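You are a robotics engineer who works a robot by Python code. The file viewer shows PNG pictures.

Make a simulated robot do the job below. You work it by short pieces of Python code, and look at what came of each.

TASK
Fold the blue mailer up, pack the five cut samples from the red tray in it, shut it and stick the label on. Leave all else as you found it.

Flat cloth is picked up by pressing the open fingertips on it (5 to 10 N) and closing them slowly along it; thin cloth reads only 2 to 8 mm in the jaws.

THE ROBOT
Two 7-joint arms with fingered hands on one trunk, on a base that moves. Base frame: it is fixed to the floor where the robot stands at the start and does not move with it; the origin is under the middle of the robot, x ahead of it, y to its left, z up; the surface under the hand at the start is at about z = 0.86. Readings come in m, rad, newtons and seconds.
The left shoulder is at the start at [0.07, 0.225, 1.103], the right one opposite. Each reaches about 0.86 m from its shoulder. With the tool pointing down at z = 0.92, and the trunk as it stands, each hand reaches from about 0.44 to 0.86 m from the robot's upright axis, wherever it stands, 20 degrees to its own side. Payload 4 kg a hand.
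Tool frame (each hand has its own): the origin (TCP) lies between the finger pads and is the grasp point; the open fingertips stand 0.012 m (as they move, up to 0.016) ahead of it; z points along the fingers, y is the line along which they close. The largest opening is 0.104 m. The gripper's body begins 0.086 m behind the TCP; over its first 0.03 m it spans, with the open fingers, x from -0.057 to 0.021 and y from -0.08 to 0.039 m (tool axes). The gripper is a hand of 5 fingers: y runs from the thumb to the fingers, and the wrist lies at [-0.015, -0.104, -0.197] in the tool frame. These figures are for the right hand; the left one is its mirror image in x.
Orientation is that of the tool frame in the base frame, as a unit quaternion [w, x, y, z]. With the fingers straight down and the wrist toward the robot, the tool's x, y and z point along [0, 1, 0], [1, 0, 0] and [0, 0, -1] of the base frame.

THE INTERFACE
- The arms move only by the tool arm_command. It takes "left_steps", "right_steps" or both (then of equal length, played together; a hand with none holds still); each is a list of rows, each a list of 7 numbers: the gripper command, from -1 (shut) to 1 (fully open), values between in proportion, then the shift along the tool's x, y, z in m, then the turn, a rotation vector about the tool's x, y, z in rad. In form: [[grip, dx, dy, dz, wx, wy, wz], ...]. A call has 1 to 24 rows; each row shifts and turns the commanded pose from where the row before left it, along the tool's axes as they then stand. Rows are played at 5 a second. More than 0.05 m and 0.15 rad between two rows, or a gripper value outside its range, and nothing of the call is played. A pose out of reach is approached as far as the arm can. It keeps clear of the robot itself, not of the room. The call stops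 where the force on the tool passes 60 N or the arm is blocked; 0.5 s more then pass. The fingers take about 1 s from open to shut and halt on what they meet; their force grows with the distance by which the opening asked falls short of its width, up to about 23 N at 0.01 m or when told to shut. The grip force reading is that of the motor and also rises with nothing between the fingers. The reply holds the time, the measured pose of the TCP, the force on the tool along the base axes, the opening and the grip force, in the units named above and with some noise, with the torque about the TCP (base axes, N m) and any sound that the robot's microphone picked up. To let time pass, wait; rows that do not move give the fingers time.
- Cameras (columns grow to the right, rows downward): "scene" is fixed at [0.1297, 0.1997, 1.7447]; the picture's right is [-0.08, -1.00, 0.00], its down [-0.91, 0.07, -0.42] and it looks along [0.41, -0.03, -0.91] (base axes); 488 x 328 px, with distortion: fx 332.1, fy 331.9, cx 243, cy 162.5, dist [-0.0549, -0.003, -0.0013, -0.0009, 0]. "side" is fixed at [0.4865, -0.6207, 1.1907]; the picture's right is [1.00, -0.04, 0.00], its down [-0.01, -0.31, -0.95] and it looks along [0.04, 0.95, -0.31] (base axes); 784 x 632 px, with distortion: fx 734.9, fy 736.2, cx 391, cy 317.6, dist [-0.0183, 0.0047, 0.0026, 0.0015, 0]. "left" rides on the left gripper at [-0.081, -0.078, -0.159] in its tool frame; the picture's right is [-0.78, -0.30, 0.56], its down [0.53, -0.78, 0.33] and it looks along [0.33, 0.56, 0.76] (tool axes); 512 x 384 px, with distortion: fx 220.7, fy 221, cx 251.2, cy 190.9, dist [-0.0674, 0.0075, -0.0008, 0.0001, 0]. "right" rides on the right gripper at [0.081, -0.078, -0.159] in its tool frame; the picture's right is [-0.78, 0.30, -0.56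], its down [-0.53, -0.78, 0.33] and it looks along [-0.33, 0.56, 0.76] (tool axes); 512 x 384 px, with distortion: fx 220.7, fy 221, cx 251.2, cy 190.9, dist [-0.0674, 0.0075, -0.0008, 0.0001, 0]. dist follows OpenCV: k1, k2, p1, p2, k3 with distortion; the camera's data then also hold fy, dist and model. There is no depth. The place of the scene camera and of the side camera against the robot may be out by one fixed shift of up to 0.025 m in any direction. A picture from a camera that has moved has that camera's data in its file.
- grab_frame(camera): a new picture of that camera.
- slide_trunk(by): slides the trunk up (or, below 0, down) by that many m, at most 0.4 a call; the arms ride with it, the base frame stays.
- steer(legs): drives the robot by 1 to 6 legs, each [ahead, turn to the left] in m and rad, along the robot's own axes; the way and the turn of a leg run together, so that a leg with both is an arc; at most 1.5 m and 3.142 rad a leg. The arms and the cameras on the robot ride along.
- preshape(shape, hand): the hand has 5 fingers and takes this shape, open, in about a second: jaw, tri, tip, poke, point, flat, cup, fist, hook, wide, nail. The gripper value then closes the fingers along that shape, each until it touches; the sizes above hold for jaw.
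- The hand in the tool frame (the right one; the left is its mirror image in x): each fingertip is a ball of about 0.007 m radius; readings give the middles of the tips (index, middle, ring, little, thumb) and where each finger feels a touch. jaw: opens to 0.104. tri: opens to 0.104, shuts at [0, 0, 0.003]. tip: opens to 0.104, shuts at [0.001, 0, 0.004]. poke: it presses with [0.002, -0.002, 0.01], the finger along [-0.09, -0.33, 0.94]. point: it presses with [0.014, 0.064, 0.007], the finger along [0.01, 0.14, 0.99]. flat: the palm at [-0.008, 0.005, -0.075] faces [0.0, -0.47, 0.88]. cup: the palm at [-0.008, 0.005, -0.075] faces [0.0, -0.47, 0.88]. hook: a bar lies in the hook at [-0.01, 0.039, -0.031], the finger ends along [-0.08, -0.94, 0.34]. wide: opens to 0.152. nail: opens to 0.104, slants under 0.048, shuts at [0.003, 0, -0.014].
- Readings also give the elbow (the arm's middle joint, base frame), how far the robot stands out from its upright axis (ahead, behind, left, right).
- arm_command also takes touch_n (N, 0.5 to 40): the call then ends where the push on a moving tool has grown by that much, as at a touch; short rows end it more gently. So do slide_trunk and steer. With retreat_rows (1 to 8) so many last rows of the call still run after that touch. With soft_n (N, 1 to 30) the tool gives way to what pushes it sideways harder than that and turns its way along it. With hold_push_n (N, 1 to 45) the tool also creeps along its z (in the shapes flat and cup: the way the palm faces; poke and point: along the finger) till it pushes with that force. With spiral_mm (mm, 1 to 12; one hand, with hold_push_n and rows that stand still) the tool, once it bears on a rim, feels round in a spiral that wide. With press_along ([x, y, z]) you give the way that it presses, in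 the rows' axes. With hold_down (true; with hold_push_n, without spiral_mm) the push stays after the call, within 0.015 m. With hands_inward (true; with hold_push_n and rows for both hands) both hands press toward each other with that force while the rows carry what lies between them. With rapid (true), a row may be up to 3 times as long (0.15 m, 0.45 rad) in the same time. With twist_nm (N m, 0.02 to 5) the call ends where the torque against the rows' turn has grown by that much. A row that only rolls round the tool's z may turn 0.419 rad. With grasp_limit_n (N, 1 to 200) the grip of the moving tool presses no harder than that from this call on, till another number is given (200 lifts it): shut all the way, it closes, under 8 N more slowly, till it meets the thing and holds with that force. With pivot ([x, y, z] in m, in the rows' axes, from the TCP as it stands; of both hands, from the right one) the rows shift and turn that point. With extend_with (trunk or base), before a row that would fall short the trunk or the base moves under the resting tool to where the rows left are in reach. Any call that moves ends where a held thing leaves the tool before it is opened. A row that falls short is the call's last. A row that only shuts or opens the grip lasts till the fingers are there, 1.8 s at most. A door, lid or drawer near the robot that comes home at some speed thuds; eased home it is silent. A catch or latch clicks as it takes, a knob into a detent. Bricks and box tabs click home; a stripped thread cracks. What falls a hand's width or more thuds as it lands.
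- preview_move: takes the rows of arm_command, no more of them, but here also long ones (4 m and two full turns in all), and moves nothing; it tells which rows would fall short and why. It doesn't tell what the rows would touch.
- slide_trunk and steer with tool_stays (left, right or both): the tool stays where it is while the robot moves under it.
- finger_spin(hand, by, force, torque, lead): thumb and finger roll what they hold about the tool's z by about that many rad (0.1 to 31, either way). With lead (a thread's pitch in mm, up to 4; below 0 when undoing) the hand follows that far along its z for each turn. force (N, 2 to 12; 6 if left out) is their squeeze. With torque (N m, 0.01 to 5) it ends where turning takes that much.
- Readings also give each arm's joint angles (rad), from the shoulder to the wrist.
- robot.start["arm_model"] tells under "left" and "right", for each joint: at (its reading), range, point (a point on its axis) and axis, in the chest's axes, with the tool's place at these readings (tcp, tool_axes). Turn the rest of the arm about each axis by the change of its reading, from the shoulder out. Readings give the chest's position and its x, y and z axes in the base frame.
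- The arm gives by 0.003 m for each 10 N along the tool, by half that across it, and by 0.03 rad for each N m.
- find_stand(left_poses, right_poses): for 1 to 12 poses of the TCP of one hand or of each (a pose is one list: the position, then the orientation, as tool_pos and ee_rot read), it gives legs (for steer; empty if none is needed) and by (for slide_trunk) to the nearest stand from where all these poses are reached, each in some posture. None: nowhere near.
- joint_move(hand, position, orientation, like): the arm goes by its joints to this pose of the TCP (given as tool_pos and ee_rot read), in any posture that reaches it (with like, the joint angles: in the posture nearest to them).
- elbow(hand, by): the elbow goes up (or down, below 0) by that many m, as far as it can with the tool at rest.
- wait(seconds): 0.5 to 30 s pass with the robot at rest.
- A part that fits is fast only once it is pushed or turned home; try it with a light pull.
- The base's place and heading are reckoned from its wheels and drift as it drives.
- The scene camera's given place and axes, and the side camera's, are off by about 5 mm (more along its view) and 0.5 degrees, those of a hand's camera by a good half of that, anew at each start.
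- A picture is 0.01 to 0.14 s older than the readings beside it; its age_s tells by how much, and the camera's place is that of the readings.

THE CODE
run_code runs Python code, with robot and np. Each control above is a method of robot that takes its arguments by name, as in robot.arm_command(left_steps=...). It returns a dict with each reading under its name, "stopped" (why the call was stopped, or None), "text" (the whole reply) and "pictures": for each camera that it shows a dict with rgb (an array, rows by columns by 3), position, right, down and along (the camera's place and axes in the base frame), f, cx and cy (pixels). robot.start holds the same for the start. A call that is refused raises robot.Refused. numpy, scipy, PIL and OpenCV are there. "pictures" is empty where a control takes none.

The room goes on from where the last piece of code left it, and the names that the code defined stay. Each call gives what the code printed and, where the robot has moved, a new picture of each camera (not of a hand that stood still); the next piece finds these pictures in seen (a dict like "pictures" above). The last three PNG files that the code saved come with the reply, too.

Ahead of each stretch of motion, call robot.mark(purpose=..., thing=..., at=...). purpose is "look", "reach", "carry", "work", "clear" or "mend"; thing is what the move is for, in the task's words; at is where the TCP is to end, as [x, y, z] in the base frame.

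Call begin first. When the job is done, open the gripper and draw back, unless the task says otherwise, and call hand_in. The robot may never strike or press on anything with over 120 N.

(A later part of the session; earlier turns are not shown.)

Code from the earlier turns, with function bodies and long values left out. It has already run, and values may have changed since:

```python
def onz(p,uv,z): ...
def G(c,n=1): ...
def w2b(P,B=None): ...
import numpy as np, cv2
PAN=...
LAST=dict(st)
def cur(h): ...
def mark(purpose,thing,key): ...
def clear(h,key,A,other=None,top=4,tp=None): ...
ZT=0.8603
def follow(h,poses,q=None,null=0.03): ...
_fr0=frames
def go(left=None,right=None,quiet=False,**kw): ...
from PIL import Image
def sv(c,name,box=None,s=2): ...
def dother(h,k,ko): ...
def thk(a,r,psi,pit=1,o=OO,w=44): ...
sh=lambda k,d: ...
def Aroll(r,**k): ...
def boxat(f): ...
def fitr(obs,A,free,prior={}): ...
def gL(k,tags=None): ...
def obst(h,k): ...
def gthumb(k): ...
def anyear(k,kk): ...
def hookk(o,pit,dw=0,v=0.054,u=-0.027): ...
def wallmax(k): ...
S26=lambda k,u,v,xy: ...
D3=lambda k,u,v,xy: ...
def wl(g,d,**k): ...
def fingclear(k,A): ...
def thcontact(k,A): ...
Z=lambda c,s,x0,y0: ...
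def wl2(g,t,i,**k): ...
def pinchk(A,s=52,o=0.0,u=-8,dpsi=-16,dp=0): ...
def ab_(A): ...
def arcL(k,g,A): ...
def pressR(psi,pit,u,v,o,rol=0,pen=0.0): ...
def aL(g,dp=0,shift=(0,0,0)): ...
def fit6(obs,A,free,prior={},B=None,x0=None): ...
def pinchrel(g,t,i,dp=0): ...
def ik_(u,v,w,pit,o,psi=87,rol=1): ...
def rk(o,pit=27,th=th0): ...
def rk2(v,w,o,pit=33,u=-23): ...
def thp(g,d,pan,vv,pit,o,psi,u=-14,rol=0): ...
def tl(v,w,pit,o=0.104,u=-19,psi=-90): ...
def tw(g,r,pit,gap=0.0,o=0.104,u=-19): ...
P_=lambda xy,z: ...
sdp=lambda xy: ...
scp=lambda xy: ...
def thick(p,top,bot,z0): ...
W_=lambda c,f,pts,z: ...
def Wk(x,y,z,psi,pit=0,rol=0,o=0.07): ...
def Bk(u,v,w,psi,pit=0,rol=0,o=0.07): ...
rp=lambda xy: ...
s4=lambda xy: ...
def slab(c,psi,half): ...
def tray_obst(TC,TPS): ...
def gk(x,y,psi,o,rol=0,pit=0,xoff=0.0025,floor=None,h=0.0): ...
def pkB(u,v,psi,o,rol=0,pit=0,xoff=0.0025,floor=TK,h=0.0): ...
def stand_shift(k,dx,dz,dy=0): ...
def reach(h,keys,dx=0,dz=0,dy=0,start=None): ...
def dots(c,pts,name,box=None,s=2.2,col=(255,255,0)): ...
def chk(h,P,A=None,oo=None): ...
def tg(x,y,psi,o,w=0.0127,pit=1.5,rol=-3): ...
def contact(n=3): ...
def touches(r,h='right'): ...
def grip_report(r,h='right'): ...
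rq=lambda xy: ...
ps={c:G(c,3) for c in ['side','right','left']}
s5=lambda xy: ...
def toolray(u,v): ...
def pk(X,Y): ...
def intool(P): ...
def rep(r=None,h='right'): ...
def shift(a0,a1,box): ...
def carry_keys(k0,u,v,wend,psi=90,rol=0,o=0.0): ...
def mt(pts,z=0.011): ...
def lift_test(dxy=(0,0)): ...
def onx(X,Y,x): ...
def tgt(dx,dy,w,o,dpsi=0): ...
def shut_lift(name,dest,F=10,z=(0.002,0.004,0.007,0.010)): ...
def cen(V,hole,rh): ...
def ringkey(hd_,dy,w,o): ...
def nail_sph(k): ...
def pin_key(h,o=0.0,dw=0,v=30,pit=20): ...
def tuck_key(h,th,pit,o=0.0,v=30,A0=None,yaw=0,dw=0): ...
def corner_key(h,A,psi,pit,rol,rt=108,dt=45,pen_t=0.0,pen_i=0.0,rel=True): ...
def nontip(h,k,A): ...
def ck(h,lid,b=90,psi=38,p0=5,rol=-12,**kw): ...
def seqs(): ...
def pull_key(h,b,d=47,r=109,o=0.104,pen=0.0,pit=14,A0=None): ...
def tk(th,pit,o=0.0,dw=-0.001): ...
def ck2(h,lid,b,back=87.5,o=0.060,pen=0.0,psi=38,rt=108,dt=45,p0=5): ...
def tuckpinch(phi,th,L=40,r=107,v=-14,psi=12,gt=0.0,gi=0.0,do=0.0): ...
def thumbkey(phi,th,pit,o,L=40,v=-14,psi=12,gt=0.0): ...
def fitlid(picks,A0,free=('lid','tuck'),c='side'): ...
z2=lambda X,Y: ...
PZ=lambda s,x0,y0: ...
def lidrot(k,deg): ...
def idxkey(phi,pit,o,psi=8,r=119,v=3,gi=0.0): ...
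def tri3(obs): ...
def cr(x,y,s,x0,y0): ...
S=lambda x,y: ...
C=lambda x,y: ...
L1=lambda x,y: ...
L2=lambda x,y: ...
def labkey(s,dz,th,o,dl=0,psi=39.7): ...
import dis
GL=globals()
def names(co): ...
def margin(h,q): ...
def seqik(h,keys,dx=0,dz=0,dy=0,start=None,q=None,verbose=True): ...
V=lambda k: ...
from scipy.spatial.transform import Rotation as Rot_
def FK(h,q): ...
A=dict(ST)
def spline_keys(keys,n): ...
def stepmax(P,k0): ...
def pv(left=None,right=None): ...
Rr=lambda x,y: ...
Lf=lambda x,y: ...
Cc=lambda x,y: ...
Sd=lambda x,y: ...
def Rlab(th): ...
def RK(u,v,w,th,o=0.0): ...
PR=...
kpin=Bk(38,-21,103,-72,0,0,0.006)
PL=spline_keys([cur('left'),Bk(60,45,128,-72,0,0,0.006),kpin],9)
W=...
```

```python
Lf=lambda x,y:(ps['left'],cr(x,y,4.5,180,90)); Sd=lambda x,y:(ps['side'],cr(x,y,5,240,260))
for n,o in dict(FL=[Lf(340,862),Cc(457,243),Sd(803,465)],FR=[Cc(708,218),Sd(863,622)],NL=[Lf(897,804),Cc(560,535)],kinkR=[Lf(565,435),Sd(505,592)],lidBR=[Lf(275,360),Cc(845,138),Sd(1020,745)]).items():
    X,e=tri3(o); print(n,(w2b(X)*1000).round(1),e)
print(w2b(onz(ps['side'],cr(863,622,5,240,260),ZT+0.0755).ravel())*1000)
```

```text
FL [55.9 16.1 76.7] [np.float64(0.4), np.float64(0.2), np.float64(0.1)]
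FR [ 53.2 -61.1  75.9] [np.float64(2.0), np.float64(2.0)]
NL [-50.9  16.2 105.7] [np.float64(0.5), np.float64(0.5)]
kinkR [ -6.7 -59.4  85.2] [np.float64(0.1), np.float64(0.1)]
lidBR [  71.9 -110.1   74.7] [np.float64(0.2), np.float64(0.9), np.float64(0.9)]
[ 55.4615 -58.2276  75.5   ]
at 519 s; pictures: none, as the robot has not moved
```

```python
P=[Bk(37,-21.5,97,-72,0,0,0.006),Bk(36,-21.5,93.5,-72,0,0,0.006)]+[Bk(36,-21.5,93.5,-72,0,0,0.006)]*5
mark('work','label',Bk(36,-21.5,87,-72,0,0,0.006))
r=go(left=P,hold_push_n=6,hold_down=True)
rep(r,'left'); print(cur('left')[0])
ps['side']=G('side',4); sv('side','side_now.png',(240,260,480,440),5)
```

```text
t 520.3 stopped: None
left tcp [ 38.3 -22.1  86.5] err [ 2.3 -0.6  4.1] rot err 0.008 F [-0.5  1.1  7.8] open 0.0054 ff 0.1 
    thumb [ 35.5 -11.4  83.6] index [ 34.7 -34.8  82.5] q [ 1.68  0.07 -2.52  1.5  -0.21  0.01  2.04] elbow [0.37 0.28 1.39]
   | left_mean force: [-0.23, 0.58, 4.9]
   | left_still pressing with: 6
   | left_touch: [-, [0.0105, 0.0079, 0.0121], -, -, [-0.004, -0.0142, 0.0122]]
   | right_mean force: [0.81, 0.02, -0.27]
   | right_touch: [[0.0058, -0.0024, 0.0027], [-0.0112, -0.0012, 0.0019], -, -, [0.0014, -0.0019, 0.0036]]
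   | left joints allow a turn about the tool's z of: [1.745, -2.793]
   | stops so far: 1, the hardest at 60 N
TCP [ 38.3 -22.1  86.5] open 0.0054 ff 0.1 F [-0.6, 1.0, 7.8] mean [-0.23, 0.58, 4.9] None
  i tip [-7.4 10.9  4. ] w82.5
  m tip [11.2  9.7  4.5] w82.1 touch [10.5  7.9 12.1] w74.4 ang 76 r7.8
  t tip [  0.7 -11.    2.9] w83.6 touch [ -4.  -14.2  12.2] w74.2 ang 59 r10.9
[ 0.036  -0.0215  0.0824]
at 520 s; pictures: scene, left, side, side_now.png
```

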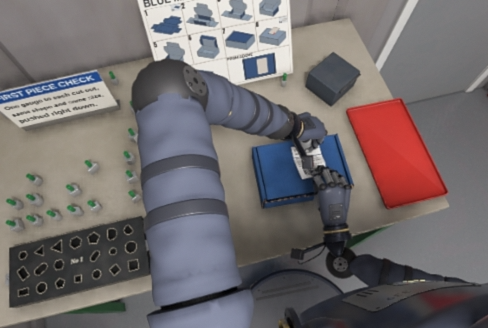

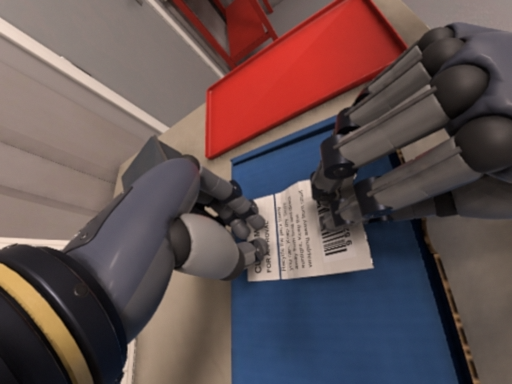

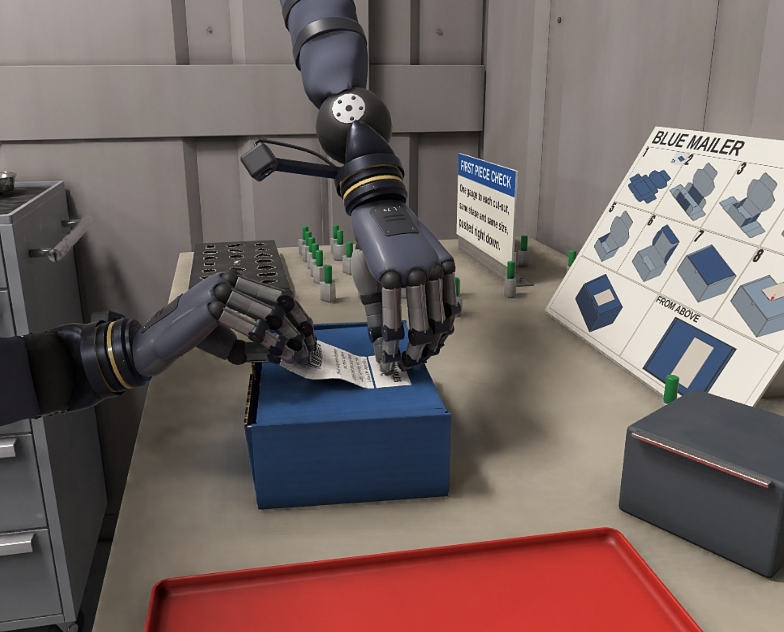

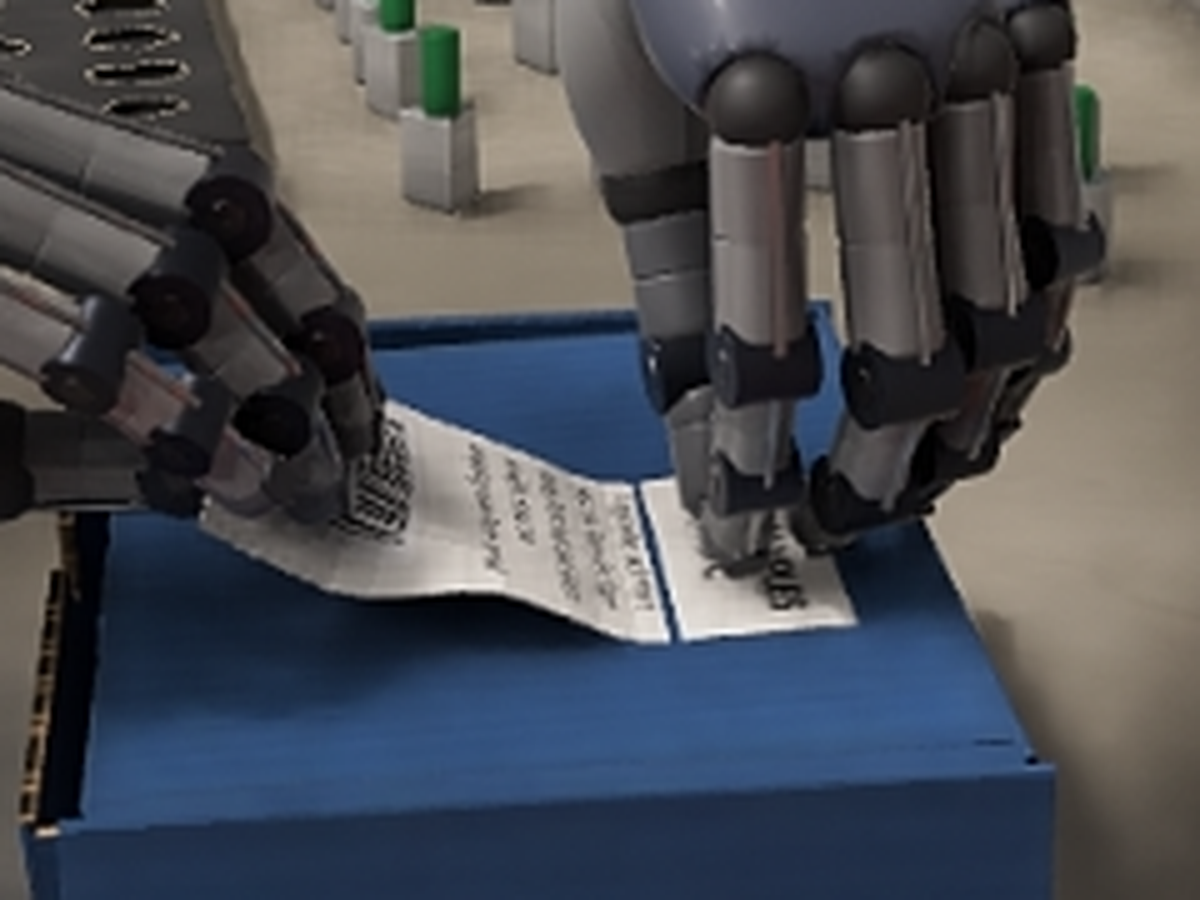

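```python
p0=robot.start['pictures']['scene']; ps['scene']=G('scene',10)
a0=np.array(p0['rgb']).astype(float); a1=np.array(ps['scene']['rgb']).astype(float)
import cv2
def traymask(a): return ((a[...,0]>1.9*a[...,1])&(a[...,0]>90)).astype(np.uint8)
def trayrect(a):
    m=traymask(a); m[:, :330]=0; m[230:]=0; m[:80]=0
    ys,xs=np.nonzero(m); W=onz(ps['scene'],np.c_[xs,ys].astype(float),ZT+0.012)[:,:2]
    (cx,cy),(w_,h_),ang=cv2.minAreaRect((W*1000).astype(np.float32)); return cx,cy,w_,h_,ang
print(np.round(trayrect(a0),1)); print(np.round(trayrect(a1),1))
im=np.concatenate([a0[10:240,280:480],a1[10:240,280:480]],1)
Image.fromarray(np.clip(im,0,255).astype(np.uint8)).resize((1400,805),Image.LANCZOS).save('traycmp.png')
```

```text
[ 501.3 -239.5  329.1  192.1    9.9]
[ 511.2 -267.4  330.   192.9    8.2]
at 520 s; pictures: traycmp.png
```

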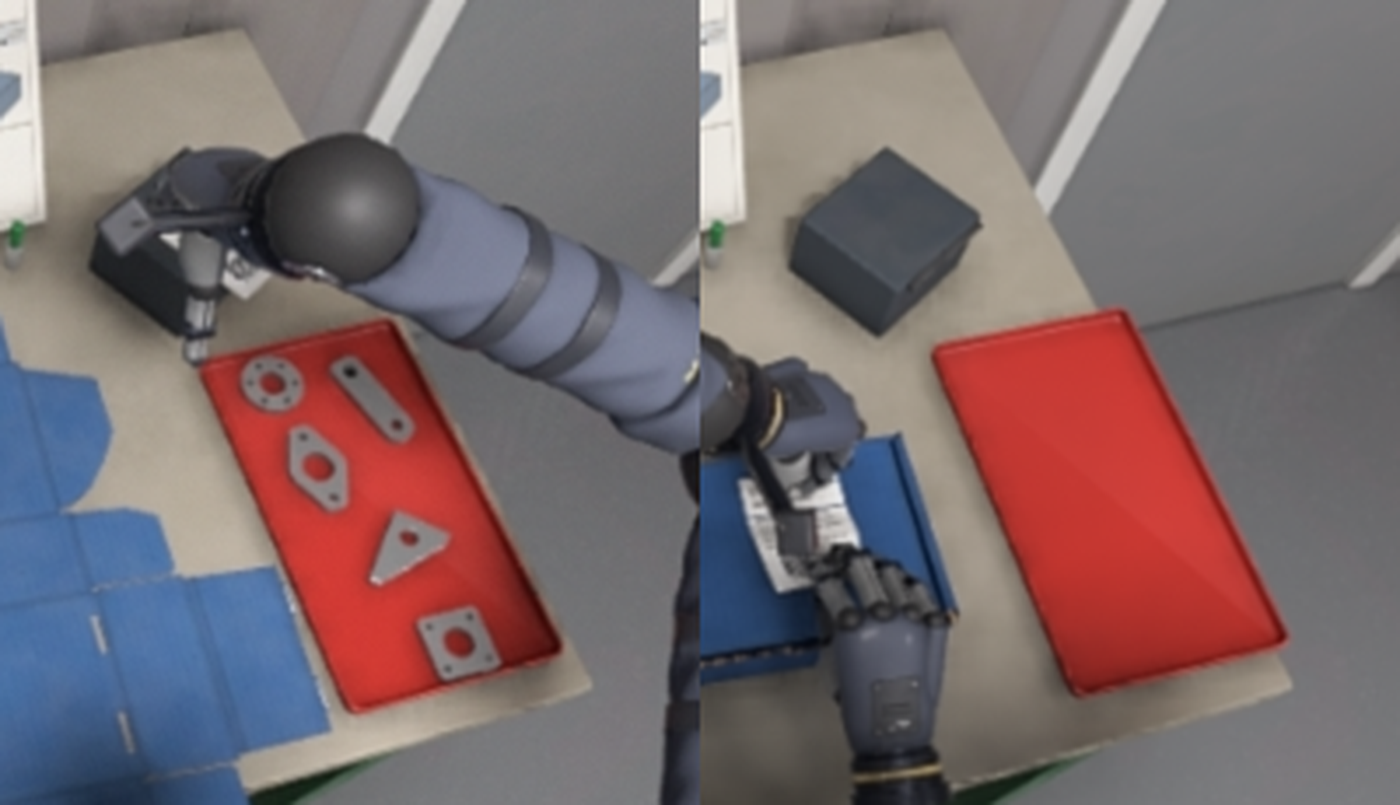

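```python
nT=np.array([-np.sin(np.radians(8.2)),np.cos(np.radians(8.2))]); aT=np.array([nT[1],-nT[0]])
rimP=np.array([0.5112,-0.2674])-0.0964*nT+0.004*aT
def TK(d,w,th=0,psi=5.5,o=0.05):
    p=rimP+(d/1000-0.0108)*nT; return Wk(p[0],p[1],ZT+w/1000,psi,th,0,o)
kT0=TK(-14,40,3); print(kT0[0])
k0=cur('right')
rel=[RK(-41,-20.7,104,66,0.010),RK(-44,-20.7,105.5,66,0.013),RK(-56,-21,106,66,0.014),RK(-74,-23,108,65,0.014)]
for via in [Bk(-75,-200,118,5,38,0,0.035),Bk(-60,-200,118,15,38,0,0.035),Bk(-60,-200,118,25,38,0,0.035),Bk(-90,-200,118,-5,38,0,0.035),Bk(-60,-200,118,5,50,0,0.035),Bk(-60,-200,118,5,25,0,0.035)]:
    P=rel+spline_keys([rel[-1],Bk(-92,-62,116,0,60,0,0.018),via,kT0],16)
    o=follow('right',P)
    print(np.round(stepmax(P,k0),3),o[-1][0].round(2),'e %.3f'%max(x[1] for x in o),pv(right=P+[TK(-10,17),TK(30,17)]))
for k in P[:10]: print((k[0]*1000).round(0),clear('right',k,A,top=2))
```

```text
[ 0.0353 -0.4209  0.04  ]
[0.034 0.094] [ 1.6   1.14 -2.55  1.61  2.84  0.32 -0.96] e 0.052 right hand would fall short: row 20, 22 (row 20: joint 3, 5 at its end (1 is at the shoulder); short by 0.009 
[0.033 0.103] [ 1.6   1.14 -2.55  1.61  2.84  0.32 -0.96] e 0.052 right hand would fall short: row 20, 22 (row 20: joint 3, 5 at its end (1 is at the shoulder); short by 0.009 
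[0.034 0.118] [ 1.6   1.14 -2.55  1.61  2.84  0.32 -0.96] e 0.052 right hand would fall short: row 20, 22 (row 20: joint 3, 5 at its end (1 is at the shoulder); short by 0.011 
[0.033 0.1  ] [ 1.6   1.14 -2.55  1.61  2.84  0.32 -0.96] e 0.061 right hand would fall short: row 20, 22 (row 20: joint 3, 5 at its end (1 is at the shoulder); short by 0.02 m
[0.035 0.108] [ 1.6   1.14 -2.55  1.61  2.84  0.32 -0.96] e 0.052 right hand would fall short: row 20, 22 (row 20: joint 3, 5 at its end (1 is at the shoulder); short by 0.009 
[0.035 0.117] [ 1.6   1.14 -2.55  1.61  2.84  0.32 -0.96] e 0.069 right hand would fall short: row 18, 22 (row 18: joint 3, 5 at its end (1 is at the shoulder); short by 0.02 m
Traceback (most recent call last):
  File "code382", line 13, in <module>
    for k in P[:10]: print((k[0]*1000).round(0),clear('right',k,A,top=2))
                                                ~~~~~^^^^^^^^^^^^^^^^^^^
  File "code10", line 80, in clear
    C,Rr,T=wsph(h,key,tp); Fm=frames(A); out=[]
                              ~~~~~~^^^
  File "code33", line 6, in frames
    Fm=_fr0(A)
TypeError: unsupported operand type(s) for /: 'function' and 'int'
at 520 s; pictures: scene, side
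```

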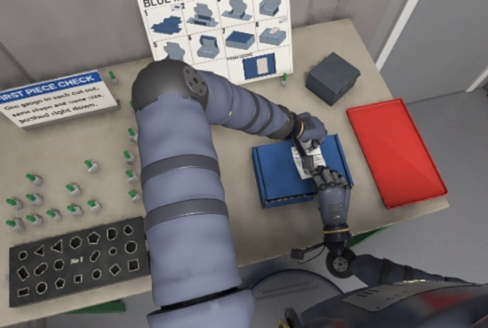

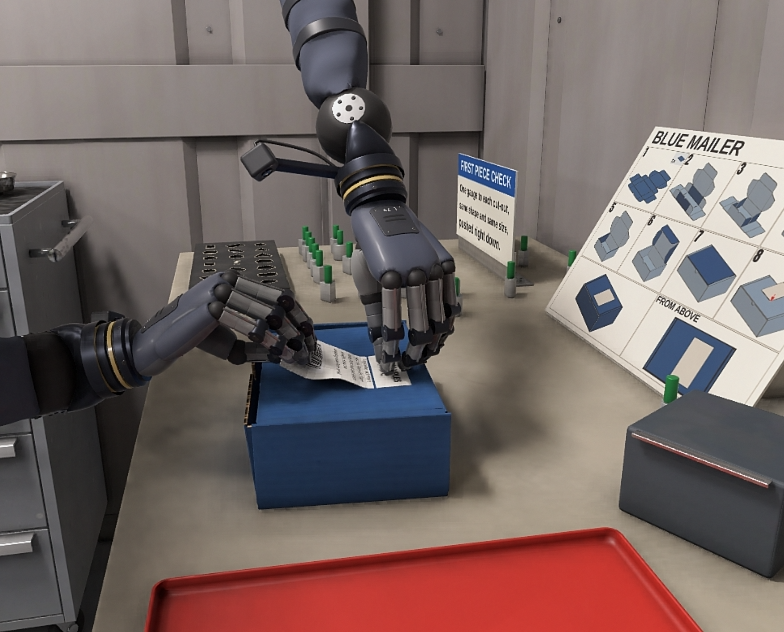

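```python
print({n:(GL.get(n) if not callable(GL.get(n)) else 'FN') for n in names(_fr0.__code__) if n!='np'})
print({k:(v if not isinstance(v,np.ndarray) else v.shape) for k,v in PAN.items()} if len(str(PAN))<6000 else list(PAN.items())[:3])
ins=list(dis.get_instructions(_fr0))
for i,x in enumerate(ins):
    if x.opname=='LOAD_GLOBAL' and x.argval=='Lf': print([y.argrepr or y.opname for y in ins[max(0,i-8):i+8]])
```

```text
{'TK': 'FN', 'PAN': {'base': (None, None, None, [(-77, -118), (77, -118), (77, 118), (-77, 118)]), 'front': ('base', (-77, 0), (0, 1), [(-150, -115), (-77, -115), (-77, 115), (-150, 115)]), 'back': ('base', (77, 0), (0, -1), [(77, -115), (150, -115), (150, 115), (77, 115)]), 'lid': ('back', (150, 0), (0, -1), [(150, -107), (299, -107), (299, 107), (150, 107)]), 'tuck': ('lid', (299, 0), (0, -1), [(299, -101.5), (348, -101.5), (361, -96), (366, -84), (366, 84), (361, 96), (348, 101.5), (299, 101.5)]), 'flapL': ('lid', (0, 107), (1, 0), [(151, 107), (292, 107), (271, 171), (213, 171), (185, 153), (166, 136), (155, 120)]), 'flapR': ('lid', (0, -107), (-1, 0), [(151, -107), (292, -107), (271, -171), (213, -171), (185, -153), (166, -136), (155, -120)]), 'earBL': ('back', (0, 115), (1, 0), [(80, 115), (147, 115), (145, 162), (132, 187), (84, 187), (80, 183)]), 'earBR': ('back', (0, -115), (-1, 0), [(80, -115), (147, -115), (145, -162), (132, -187), (84, -187), (80, -183)]), 'earFL': ('front', (0, 115), (1, 0), [(-80, 115), (-147, 115), (-145, 162), (-132, 187), (-84, 187), (-80, 183)]), 'earFR': ('front', (0, -115), (-1, 0), [(-80, -115), (-147, -115), (-145, -162), (-132, -187), (-84, -187), (-80, -183)]), 'outL': ('base', (0, 118), (1, 0), [(-77, 118), (77, 118), (77, 192), (-77, 192)]), 'topL': ('outL', (0, 192), (1, 0), [(-74, 192), (74, 192), (73, 199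), (-73, 199)]), 'inL': ('topL', (0, 199), (1, 0), [(-73, 199), (73, 199), (70, 268.5), (-70, 268.5)]), 'outR': ('base', (0, -118), (-1, 0), [(-77, -118), (77, -118), (77, -192), (-77, -192)]), 'topR': ('outR', (0, -192), (-1, 0), [(-74, -192), (74, -192), (73, -199), (-73, -199)]), 'inR': ('topR', (0, -199), (-1, 0), [(-73, -199), (73, -199), (70, -268.5), (-70, -268.5)])}, '_rot': 'FN'}
{'base': (None, None, None, [(-77, -118), (77, -118), (77, 118), (-77, 118)]), 'front': ('base', (-77, 0), (0, 1), [(-150, -115), (-77, -115), (-77, 115), (-150, 115)]), 'back': ('base', (77, 0), (0, -1), [(77, -115), (150, -115), (150, 115), (77, 115)]), 'lid': ('back', (150, 0), (0, -1), [(150, -107), (299, -107), (299, 107), (150, 107)]), 'tuck': ('lid', (299, 0), (0, -1), [(299, -101.5), (348, -101.5), (361, -96), (366, -84), (366, 84), (361, 96), (348, 101.5), (299, 101.5)]), 'flapL': ('lid', (0, 107), (1, 0), [(151, 107), (292, 107), (271, 171), (213, 171), (185, 153), (166, 136), (155, 120)]), 'flapR': ('lid', (0, -107), (-1, 0), [(151, -107), (292, -107), (271, -171), (213, -171), (185, -153), (166, -136), (155, -120)]), 'earBL': ('back', (0, 115), (1, 0), [(80, 115), (147, 115), (145, 162), (132, 187), (84, 187), (80, 183)]), 'earBR': ('back', (0, -115), (-1, 0), [(80, -115), (147, -115), (145, -162), (132, -187), (84, -187), (80, -183)]), 'earFL': ('front', (0, 115), (1, 0), [(-80, 115), (-147, 115), (-145, 162), (-132, 187), (-84, 187), (-80, 183)]), 'earFR': ('front', (0, -115), (-1, 0), [(-80, -115), (-147, -115), (-145, -162), (-132, -187), (-84, -187), (-80, -183)]), 'outL': ('base', (0, 118), (1, 0), [(-77, 118), (77, 118), (77, 192), (-77, 192)]), 'topL': ('outL', (0, 192), (1, 0), [(-74, 192), (74, 192), (73, 199), (-73, 199)]), 'inL': ('topL', (0, 199), (1, 0), [(-73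, 199), (73, 199), (70, 268.5), (-70, 268.5)]), 'outR': ('base', (0, -118), (-1, 0), [(-77, -118), (77, -118), (77, -192), (-77, -192)]), 'topR': ('outR', (0, -192), (-1, 0), [(-74, -192), (74, -192), (73, -199), (-73, -199)]), 'inR': ('topR', (0, -199), (-1, 0), [(-73, -199), (73, -199), (70, -268.5), (-70, -268.5)])}
at 520 s; pictures: none, as the robot has not moved
```

```python
TK=0.003
def trayk(d,w,th=0,psi=5.5,o=0.05):
    p=rimP+(d/1000-0.0108)*nT; return Wk(p[0],p[1],ZT+w/1000,psi,th,0,o)
kT0=trayk(-14,40,4)
good=[]
for (u,v,w) in [(-50,-250,110),(-20,-310,95)]:
  for ps_ in (10,20,30,40):
    for th in (28,38,48):
        via=Bk(u,v,w,ps_,th,0,0.035)
        P=rel+spline_keys([rel[-1],Bk(-92,-66,116,2,63,0,0.018),via,kT0],18)
        o=follow('right',P); t=pv(right=P+[trayk(-10,17),trayk(30,17)])
        print((u,v,w,ps_,th),np.round(stepmax(P,k0),3),o[-1][0].round(2),t[:60])
for k in P[:9]: print((k[0]*1000).round(0),clear('right',k,A,top=2))
```

```text
(-50, -250, 110, 10, 28) [0.03  0.106] [ 1.57  1.15 -2.55  1.61  2.84  0.33 -0.95] right hand would fall short: row 23, 24 (row 23: joint 3, 5 
(-50, -250, 110, 10, 38) [0.031 0.086] [ 1.57  1.15 -2.55  1.61  2.84  0.33 -0.95] right hand would fall short: row 23, 24 (row 23: joint 3, 5 
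(-50, -250, 110, 10, 48) [0.034 0.097] [ 1.57  1.15 -2.55  1.61  2.84  0.33 -0.95] right hand would fall short: row 23, 24 (row 23: joint 3, 5 
(-50, -250, 110, 20, 28) [0.029 0.109] [ 1.57  1.15 -2.55  1.61  2.84  0.33 -0.95] right hand would fall short: row 23, 24 (row 23: joint 3, 5 
(-50, -250, 110, 20, 38) [0.032 0.096] [ 1.57  1.15 -2.55  1.61  2.84  0.33 -0.95] right hand would fall short: row 23, 24 (row 23: joint 3, 5 
(-50, -250, 110, 20, 48) [0.035 0.105] [ 1.57  1.15 -2.55  1.61  2.84  0.33 -0.95] right hand would fall short: row 23, 24 (row 23: joint 3, 5 
(-50, -250, 110, 30, 28) [0.029 0.121] [ 1.57  1.15 -2.55  1.61  2.84  0.33 -0.95] right hand would fall short: row 23, 24 (row 23: joint 3, 5 
(-50, -250, 110, 30, 38) [0.031 0.116] [ 1.57  1.15 -2.55  1.61  2.84  0.33 -0.95] right hand would fall short: row 23, 24 (row 23: joint 3, 5 
(-50, -250, 110, 30, 48) [0.036 0.118] [ 1.57  1.15 -2.55  1.61  2.84  0.33 -0.95] right hand would fall short: row 23, 24 (row 23: joint 3, 5 
(-50, -250, 110, 40, 28) [0.028 0.143] [-0.06  1.01 -0.29  1.61  0.73 -0.6   0.35] every row is in reach
(-50, -250, 110, 40, 38) [0.029 0.136] [-0.09  0.93 -0.18  1.61  0.74 -0.66  0.24] every row is in reach
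(-50, -250, 110, 40, 48) [0.032 0.139] [-0.09  0.92 -0.17  1.61  0.74 -0.66  0.23] every row is in reach
(-20, -310, 95, 10, 28) [0.032 0.088] [ 1.57  1.15 -2.55  1.61  2.84  0.33 -0.95] right hand would fall short: row 23, 24 (row 23: joint 3, 5 
(-20, -310, 95, 10, 38) [0.036 0.093] [ 1.57  1.15 -2.55  1.61  2.84  0.33 -0.95] right hand would fall short: row 23, 24 (row 23: joint 3, 5 
(-20, -310, 95, 10, 48) [0.039 0.108] [ 1.57  1.15 -2.55  1.61  2.84  0.33 -0.95] right hand would fall short: row 23, 24 (row 23: joint 3, 5 
(-20, -310, 95, 20, 28) [0.034 0.098] [ 1.57  1.15 -2.55  1.61  2.84  0.33 -0.95] right hand would fall short: row 23, 24 (row 23: joint 3, 5 
(-20, -310, 95, 20, 38) [0.037 0.099] [ 1.57  1.15 -2.55  1.61  2.84  0.33 -0.95] right hand would fall short: row 23, 24 (row 23: joint 3, 5 
(-20, -310, 95, 20, 48) [0.04  0.114] [ 1.57  1.15 -2.55  1.61  2.84  0.33 -0.95] right hand would fall short: row 23, 24 (row 23: joint 3, 5 
(-20, -310, 95, 30, 28) [0.037 0.121] [-0.08  0.96 -0.22  1.61  0.74 -0.64  0.28] every row is in reach
(-20, -310, 95, 30, 38) [0.039 0.11 ] [-0.1   0.9  -0.14  1.61  0.74 -0.68  0.2 ] every row is in reach
(-20, -310, 95, 30, 48) [0.042 0.124] [ 1.57  1.15 -2.55  1.61  2.84  0.33 -0.95] every row is in reach
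(-20, -310, 95, 40, 28) [0.036 0.143] [ 0.57  1.28 -1.25  1.61  0.46 -0.37  1.05] every row is in reach
(-20, -310, 95, 40, 38) [0.041 0.136] [ 0.27  1.23 -0.85  1.61  0.59 -0.43  0.79] every row is in reach
(-20, -310, 95, 40, 48) [0.044 0.14 ] [ 0.05  1.13 -0.52  1.61  0.69 -0.51  0.55] every row is in reach
[-42. -20. 106.] front/thumb2 11 lid/thumb2 11
[-44. -20. 107.] front/thumb2 10 lid/thumb2 12
[-56. -20. 108.] front/thumb2 9 front/thumb3 9
[-74. -22. 110.] front/thumb3 14 lid/thumb3 17
[-85. -45. 113.] front/thumb3 17 lid/thumb3 21
[-93. -72. 117.] front/thumb3 21 lid/thumb3 28
[ -97. -103.  118.] front/thumb3 23 earFR/thumb3 27
[ -93. -138.  118.] outR/thumb3 29 front/thumb3 30
[ -84. -176.  116.] outR/thumb3 57 topR/thumb3 59
at 520 s; pictures: scene, side
```

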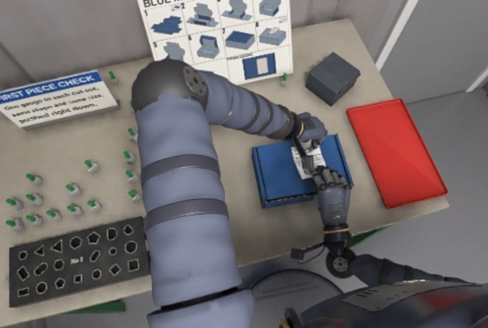

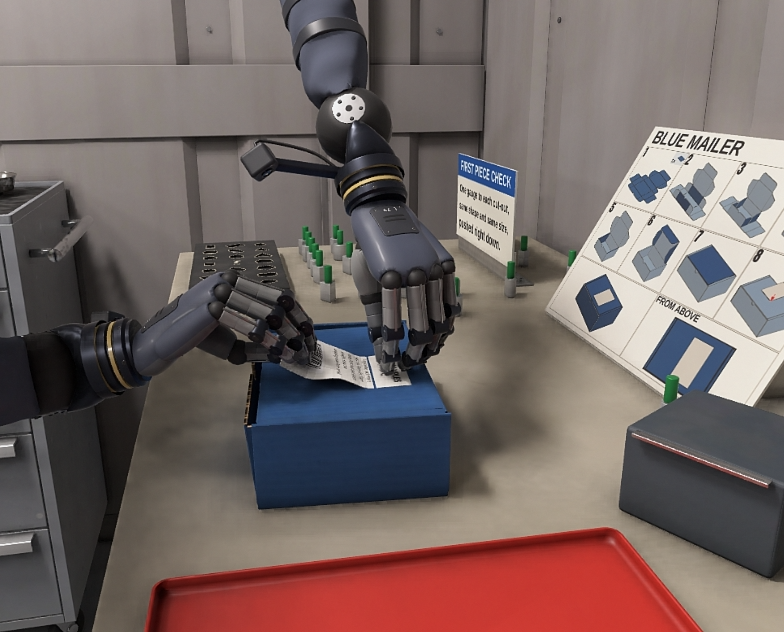

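```python
kwait=Bk(-108,-78,120,3,62,0,0.018)
P=rel+[(np.array([-0.090,-0.036,0.113]),Bk(0,0,0,-0.5,64,0,0)[1],0.015),(np.array([-0.101,-0.057,0.117]),Bk(0,0,0,1.5,63,0,0)[1],0.016),kwait]
for kl in (Bk(-52,-21,84,-72,0,0,0.006),Bk(-52,-21,84,-72,0,0,0.05),Bk(-52,-45,84,-72,0,0,0.006)): print(dother('right',kwait,kl))
print(pv(right=P))
mark('clear','label',kwait)
r=go(right=P)
ps['left']=G('left',4); sv('left','left_now.png',(180,90,420,320),4.5)
ps['side']=G('side',6); sv('side','side_now.png',(240,260,480,440),5)
```

```text
(np.float64(0.029750928488192687), 'index3-index1')
(np.float64(0.03024276492720997), 'index3-index1')
(np.float64(0.02568223877739474), 'index3-index1')
every row is in reach
t 522.2 stopped: None
right tcp [-109.5  -78.5  122.3] err [-1.5 -0.5  2.3] rot err 0.010 F [-0.5 -0.5 -0.1] open 0.0219 ff 0.1 
    thumb [-116.2  -78.8  103. ] index [-98.2 -71.6 134.4] q [-0.31  0.55 -1.    1.92  1.27  1.12 -1.19] elbow [ 0.03 -0.38  1.09]
   | left_still pressing with: 6
   | left_touch: [[-0.0089, 0.0085, 0.0106], [0.0081, 0.0063, 0.0105], -, -, [-0.0041, -0.0096, 0.0112]]
   | right_touch: [-, -, -, -, [0.0, -0.0132, 0.0019]]
   | right joints allow a turn about the tool's z of: [2.269, -1.571]
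   | stops so far: 1, the hardest at 60 N
at 522 s; pictures: scene, right, side, left_now.png, side_now.png
```

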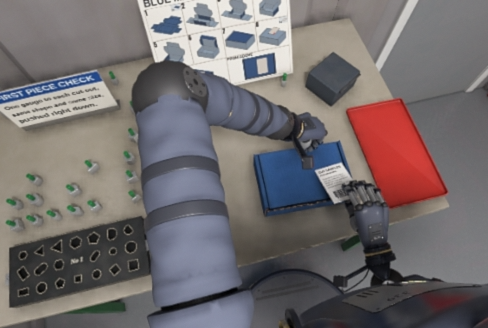

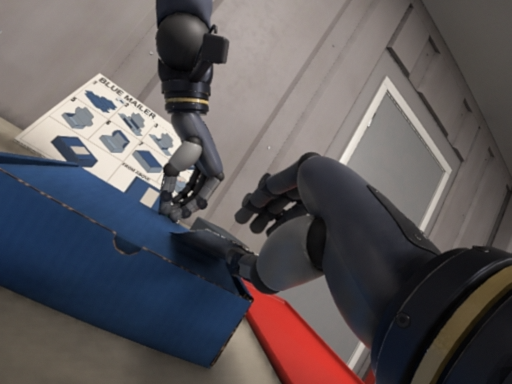

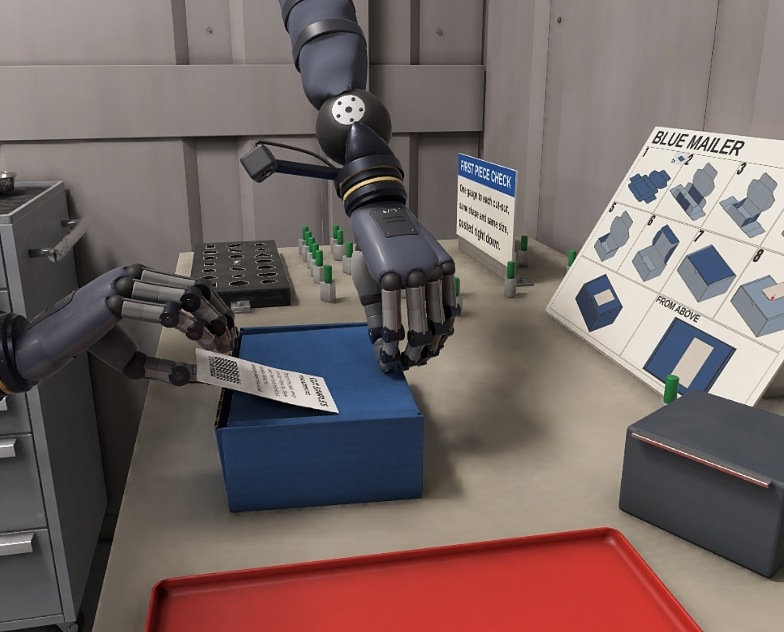

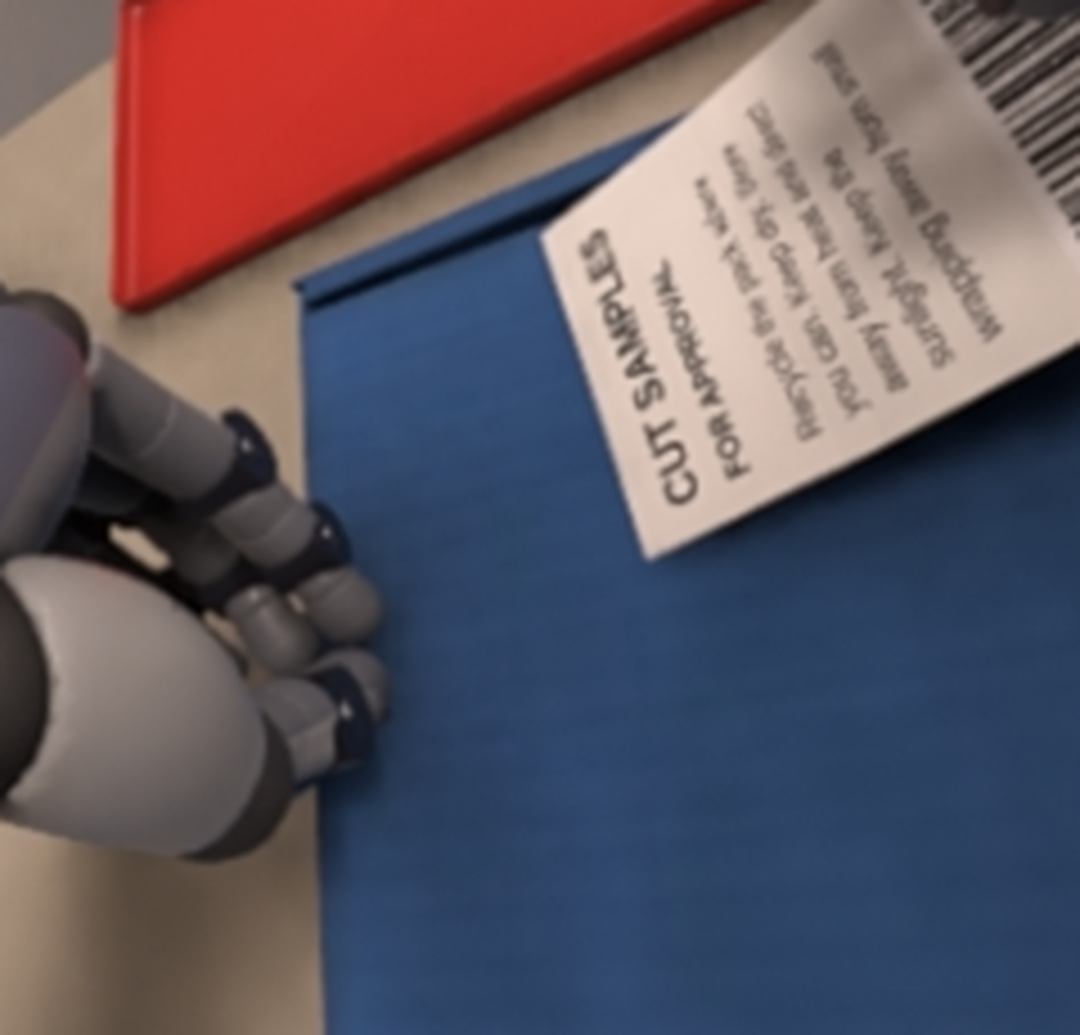

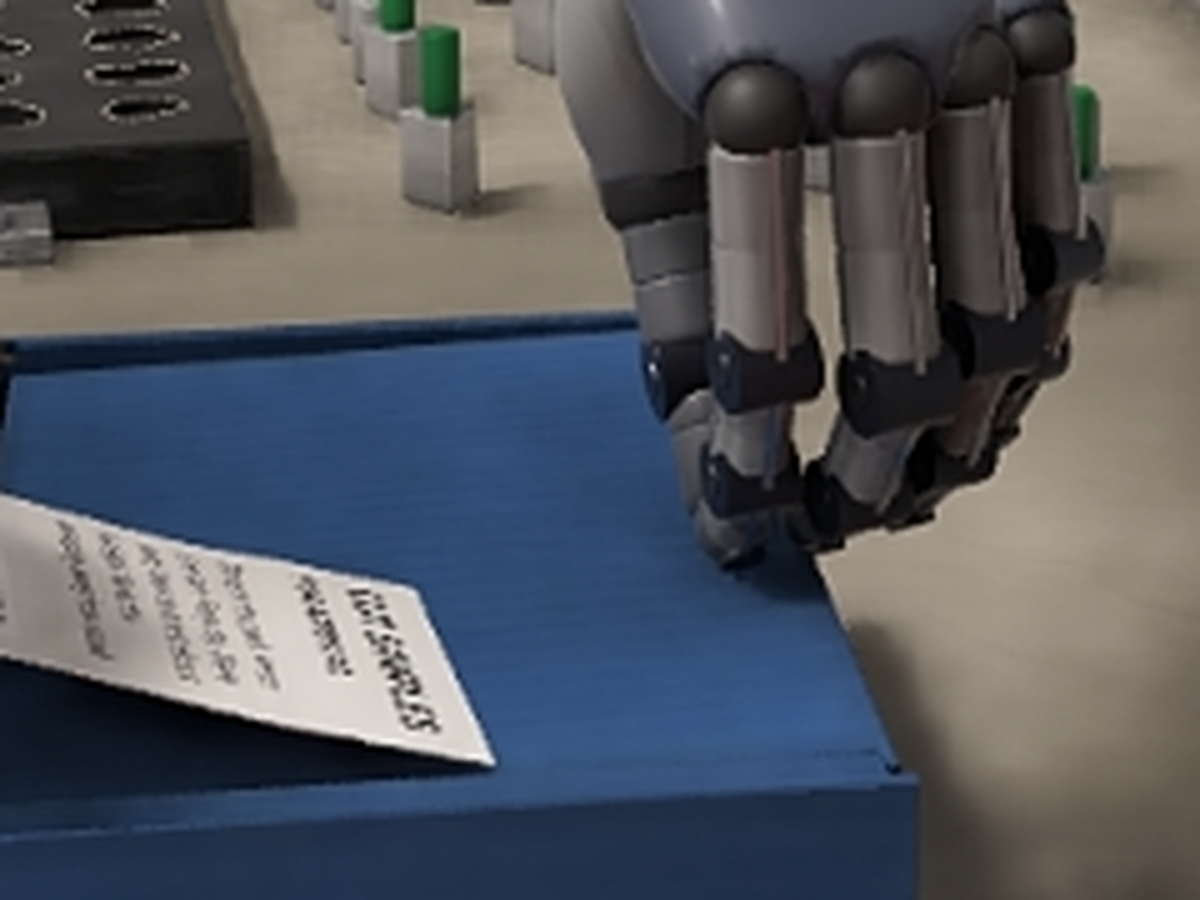

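```python
print(LAST['text'][:1500])
ps['right']=G('right',4); sv('right','right_now.png',(150,170,300,300),7.5)
ps['side']=G('side',8); sv('side','side_now.png',(140,300,360,430),5.5)
ps['scene']=G('scene',10); sv('scene','scene_now.png',(240,120,385,230),8)
```

```text
time_s: 522.2
left_tool_pos: [0.4987, 0.0103, 0.9461]
left_ee_rot: [0.003, 0.979, 0.204, 0.002]
left_contact_force: [-1.6, 0.8, 8.5]
left_still pressing with: 6
left_ft_torque: [0.01, 0.06, 0.0]
left_opening: 0.0076
left_finger_force: 0.0
left_shape: jaw
left_fingertips: [[-0.0057, 0.0071, 0.0034], [0.0112, 0.0084, 0.0034], [0.0261, 0.0096, 0.0007], [0.0416, 0.0132, -0.0119], [0.0008, -0.0074, 0.002]]
left_touch: [[-0.0089, 0.0085, 0.0106], [0.0081, 0.0063, 0.0105], -, -, [-0.0041, -0.0096, 0.0112]]
left_joint angles: [1.676, 0.068, -2.515, 1.503, -0.208, 0.005, 2.032]
left_elbow: [0.3715, 0.281, 1.3854]
right_tool_pos: [0.3569, -0.0592, 0.9826]
right_ee_rot: [0.335, 0.563, 0.65, 0.386]
right_contact_force: [-0.5, -0.5, -0.1]
right_ft_torque: [0.02, 0.02, 0.0]
right_opening: 0.0219
right_finger_force: 0.1
right_shape: jaw
right_fingertips: [[0.0063, 0.0162, 0.0044], [-0.0111, 0.0153, 0.0044], [-0.028, 0.0158, 0.0001], [-0.042, 0.019, -0.0124], [0.0001, -0.0202, 0.0033]]
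right_touch: [-, -, -, -, [0.0, -0.0132, 0.0019]]
right_joint angles: [-0.314, 0.552, -0.995, 1.923, 1.274, 1.119, -1.187]
right_elbow: [0.0286, -0.3789, 1.0882]
right joints allow a turn about the tool's z of: [2.269, -1.571]
trunk travel left (down, up): [-0.862, 0.078]
robot x, y, heading: [0.0035, 0.0064, 0.102]
stands out: [0.562, 0.27, 0.308, 0.459]
chest position: [-0.0008, 0.0048, 1.3663]
chest axes: [[0.9947, 0.1025, 0.001], [-0.1025, 0.9947, 0.0], [-0.001, -0.0001, 1.0]]
stops so far: 1, the hardest
at 522 s; pictures: right_now.png, side_now.png, scene_now.png
```

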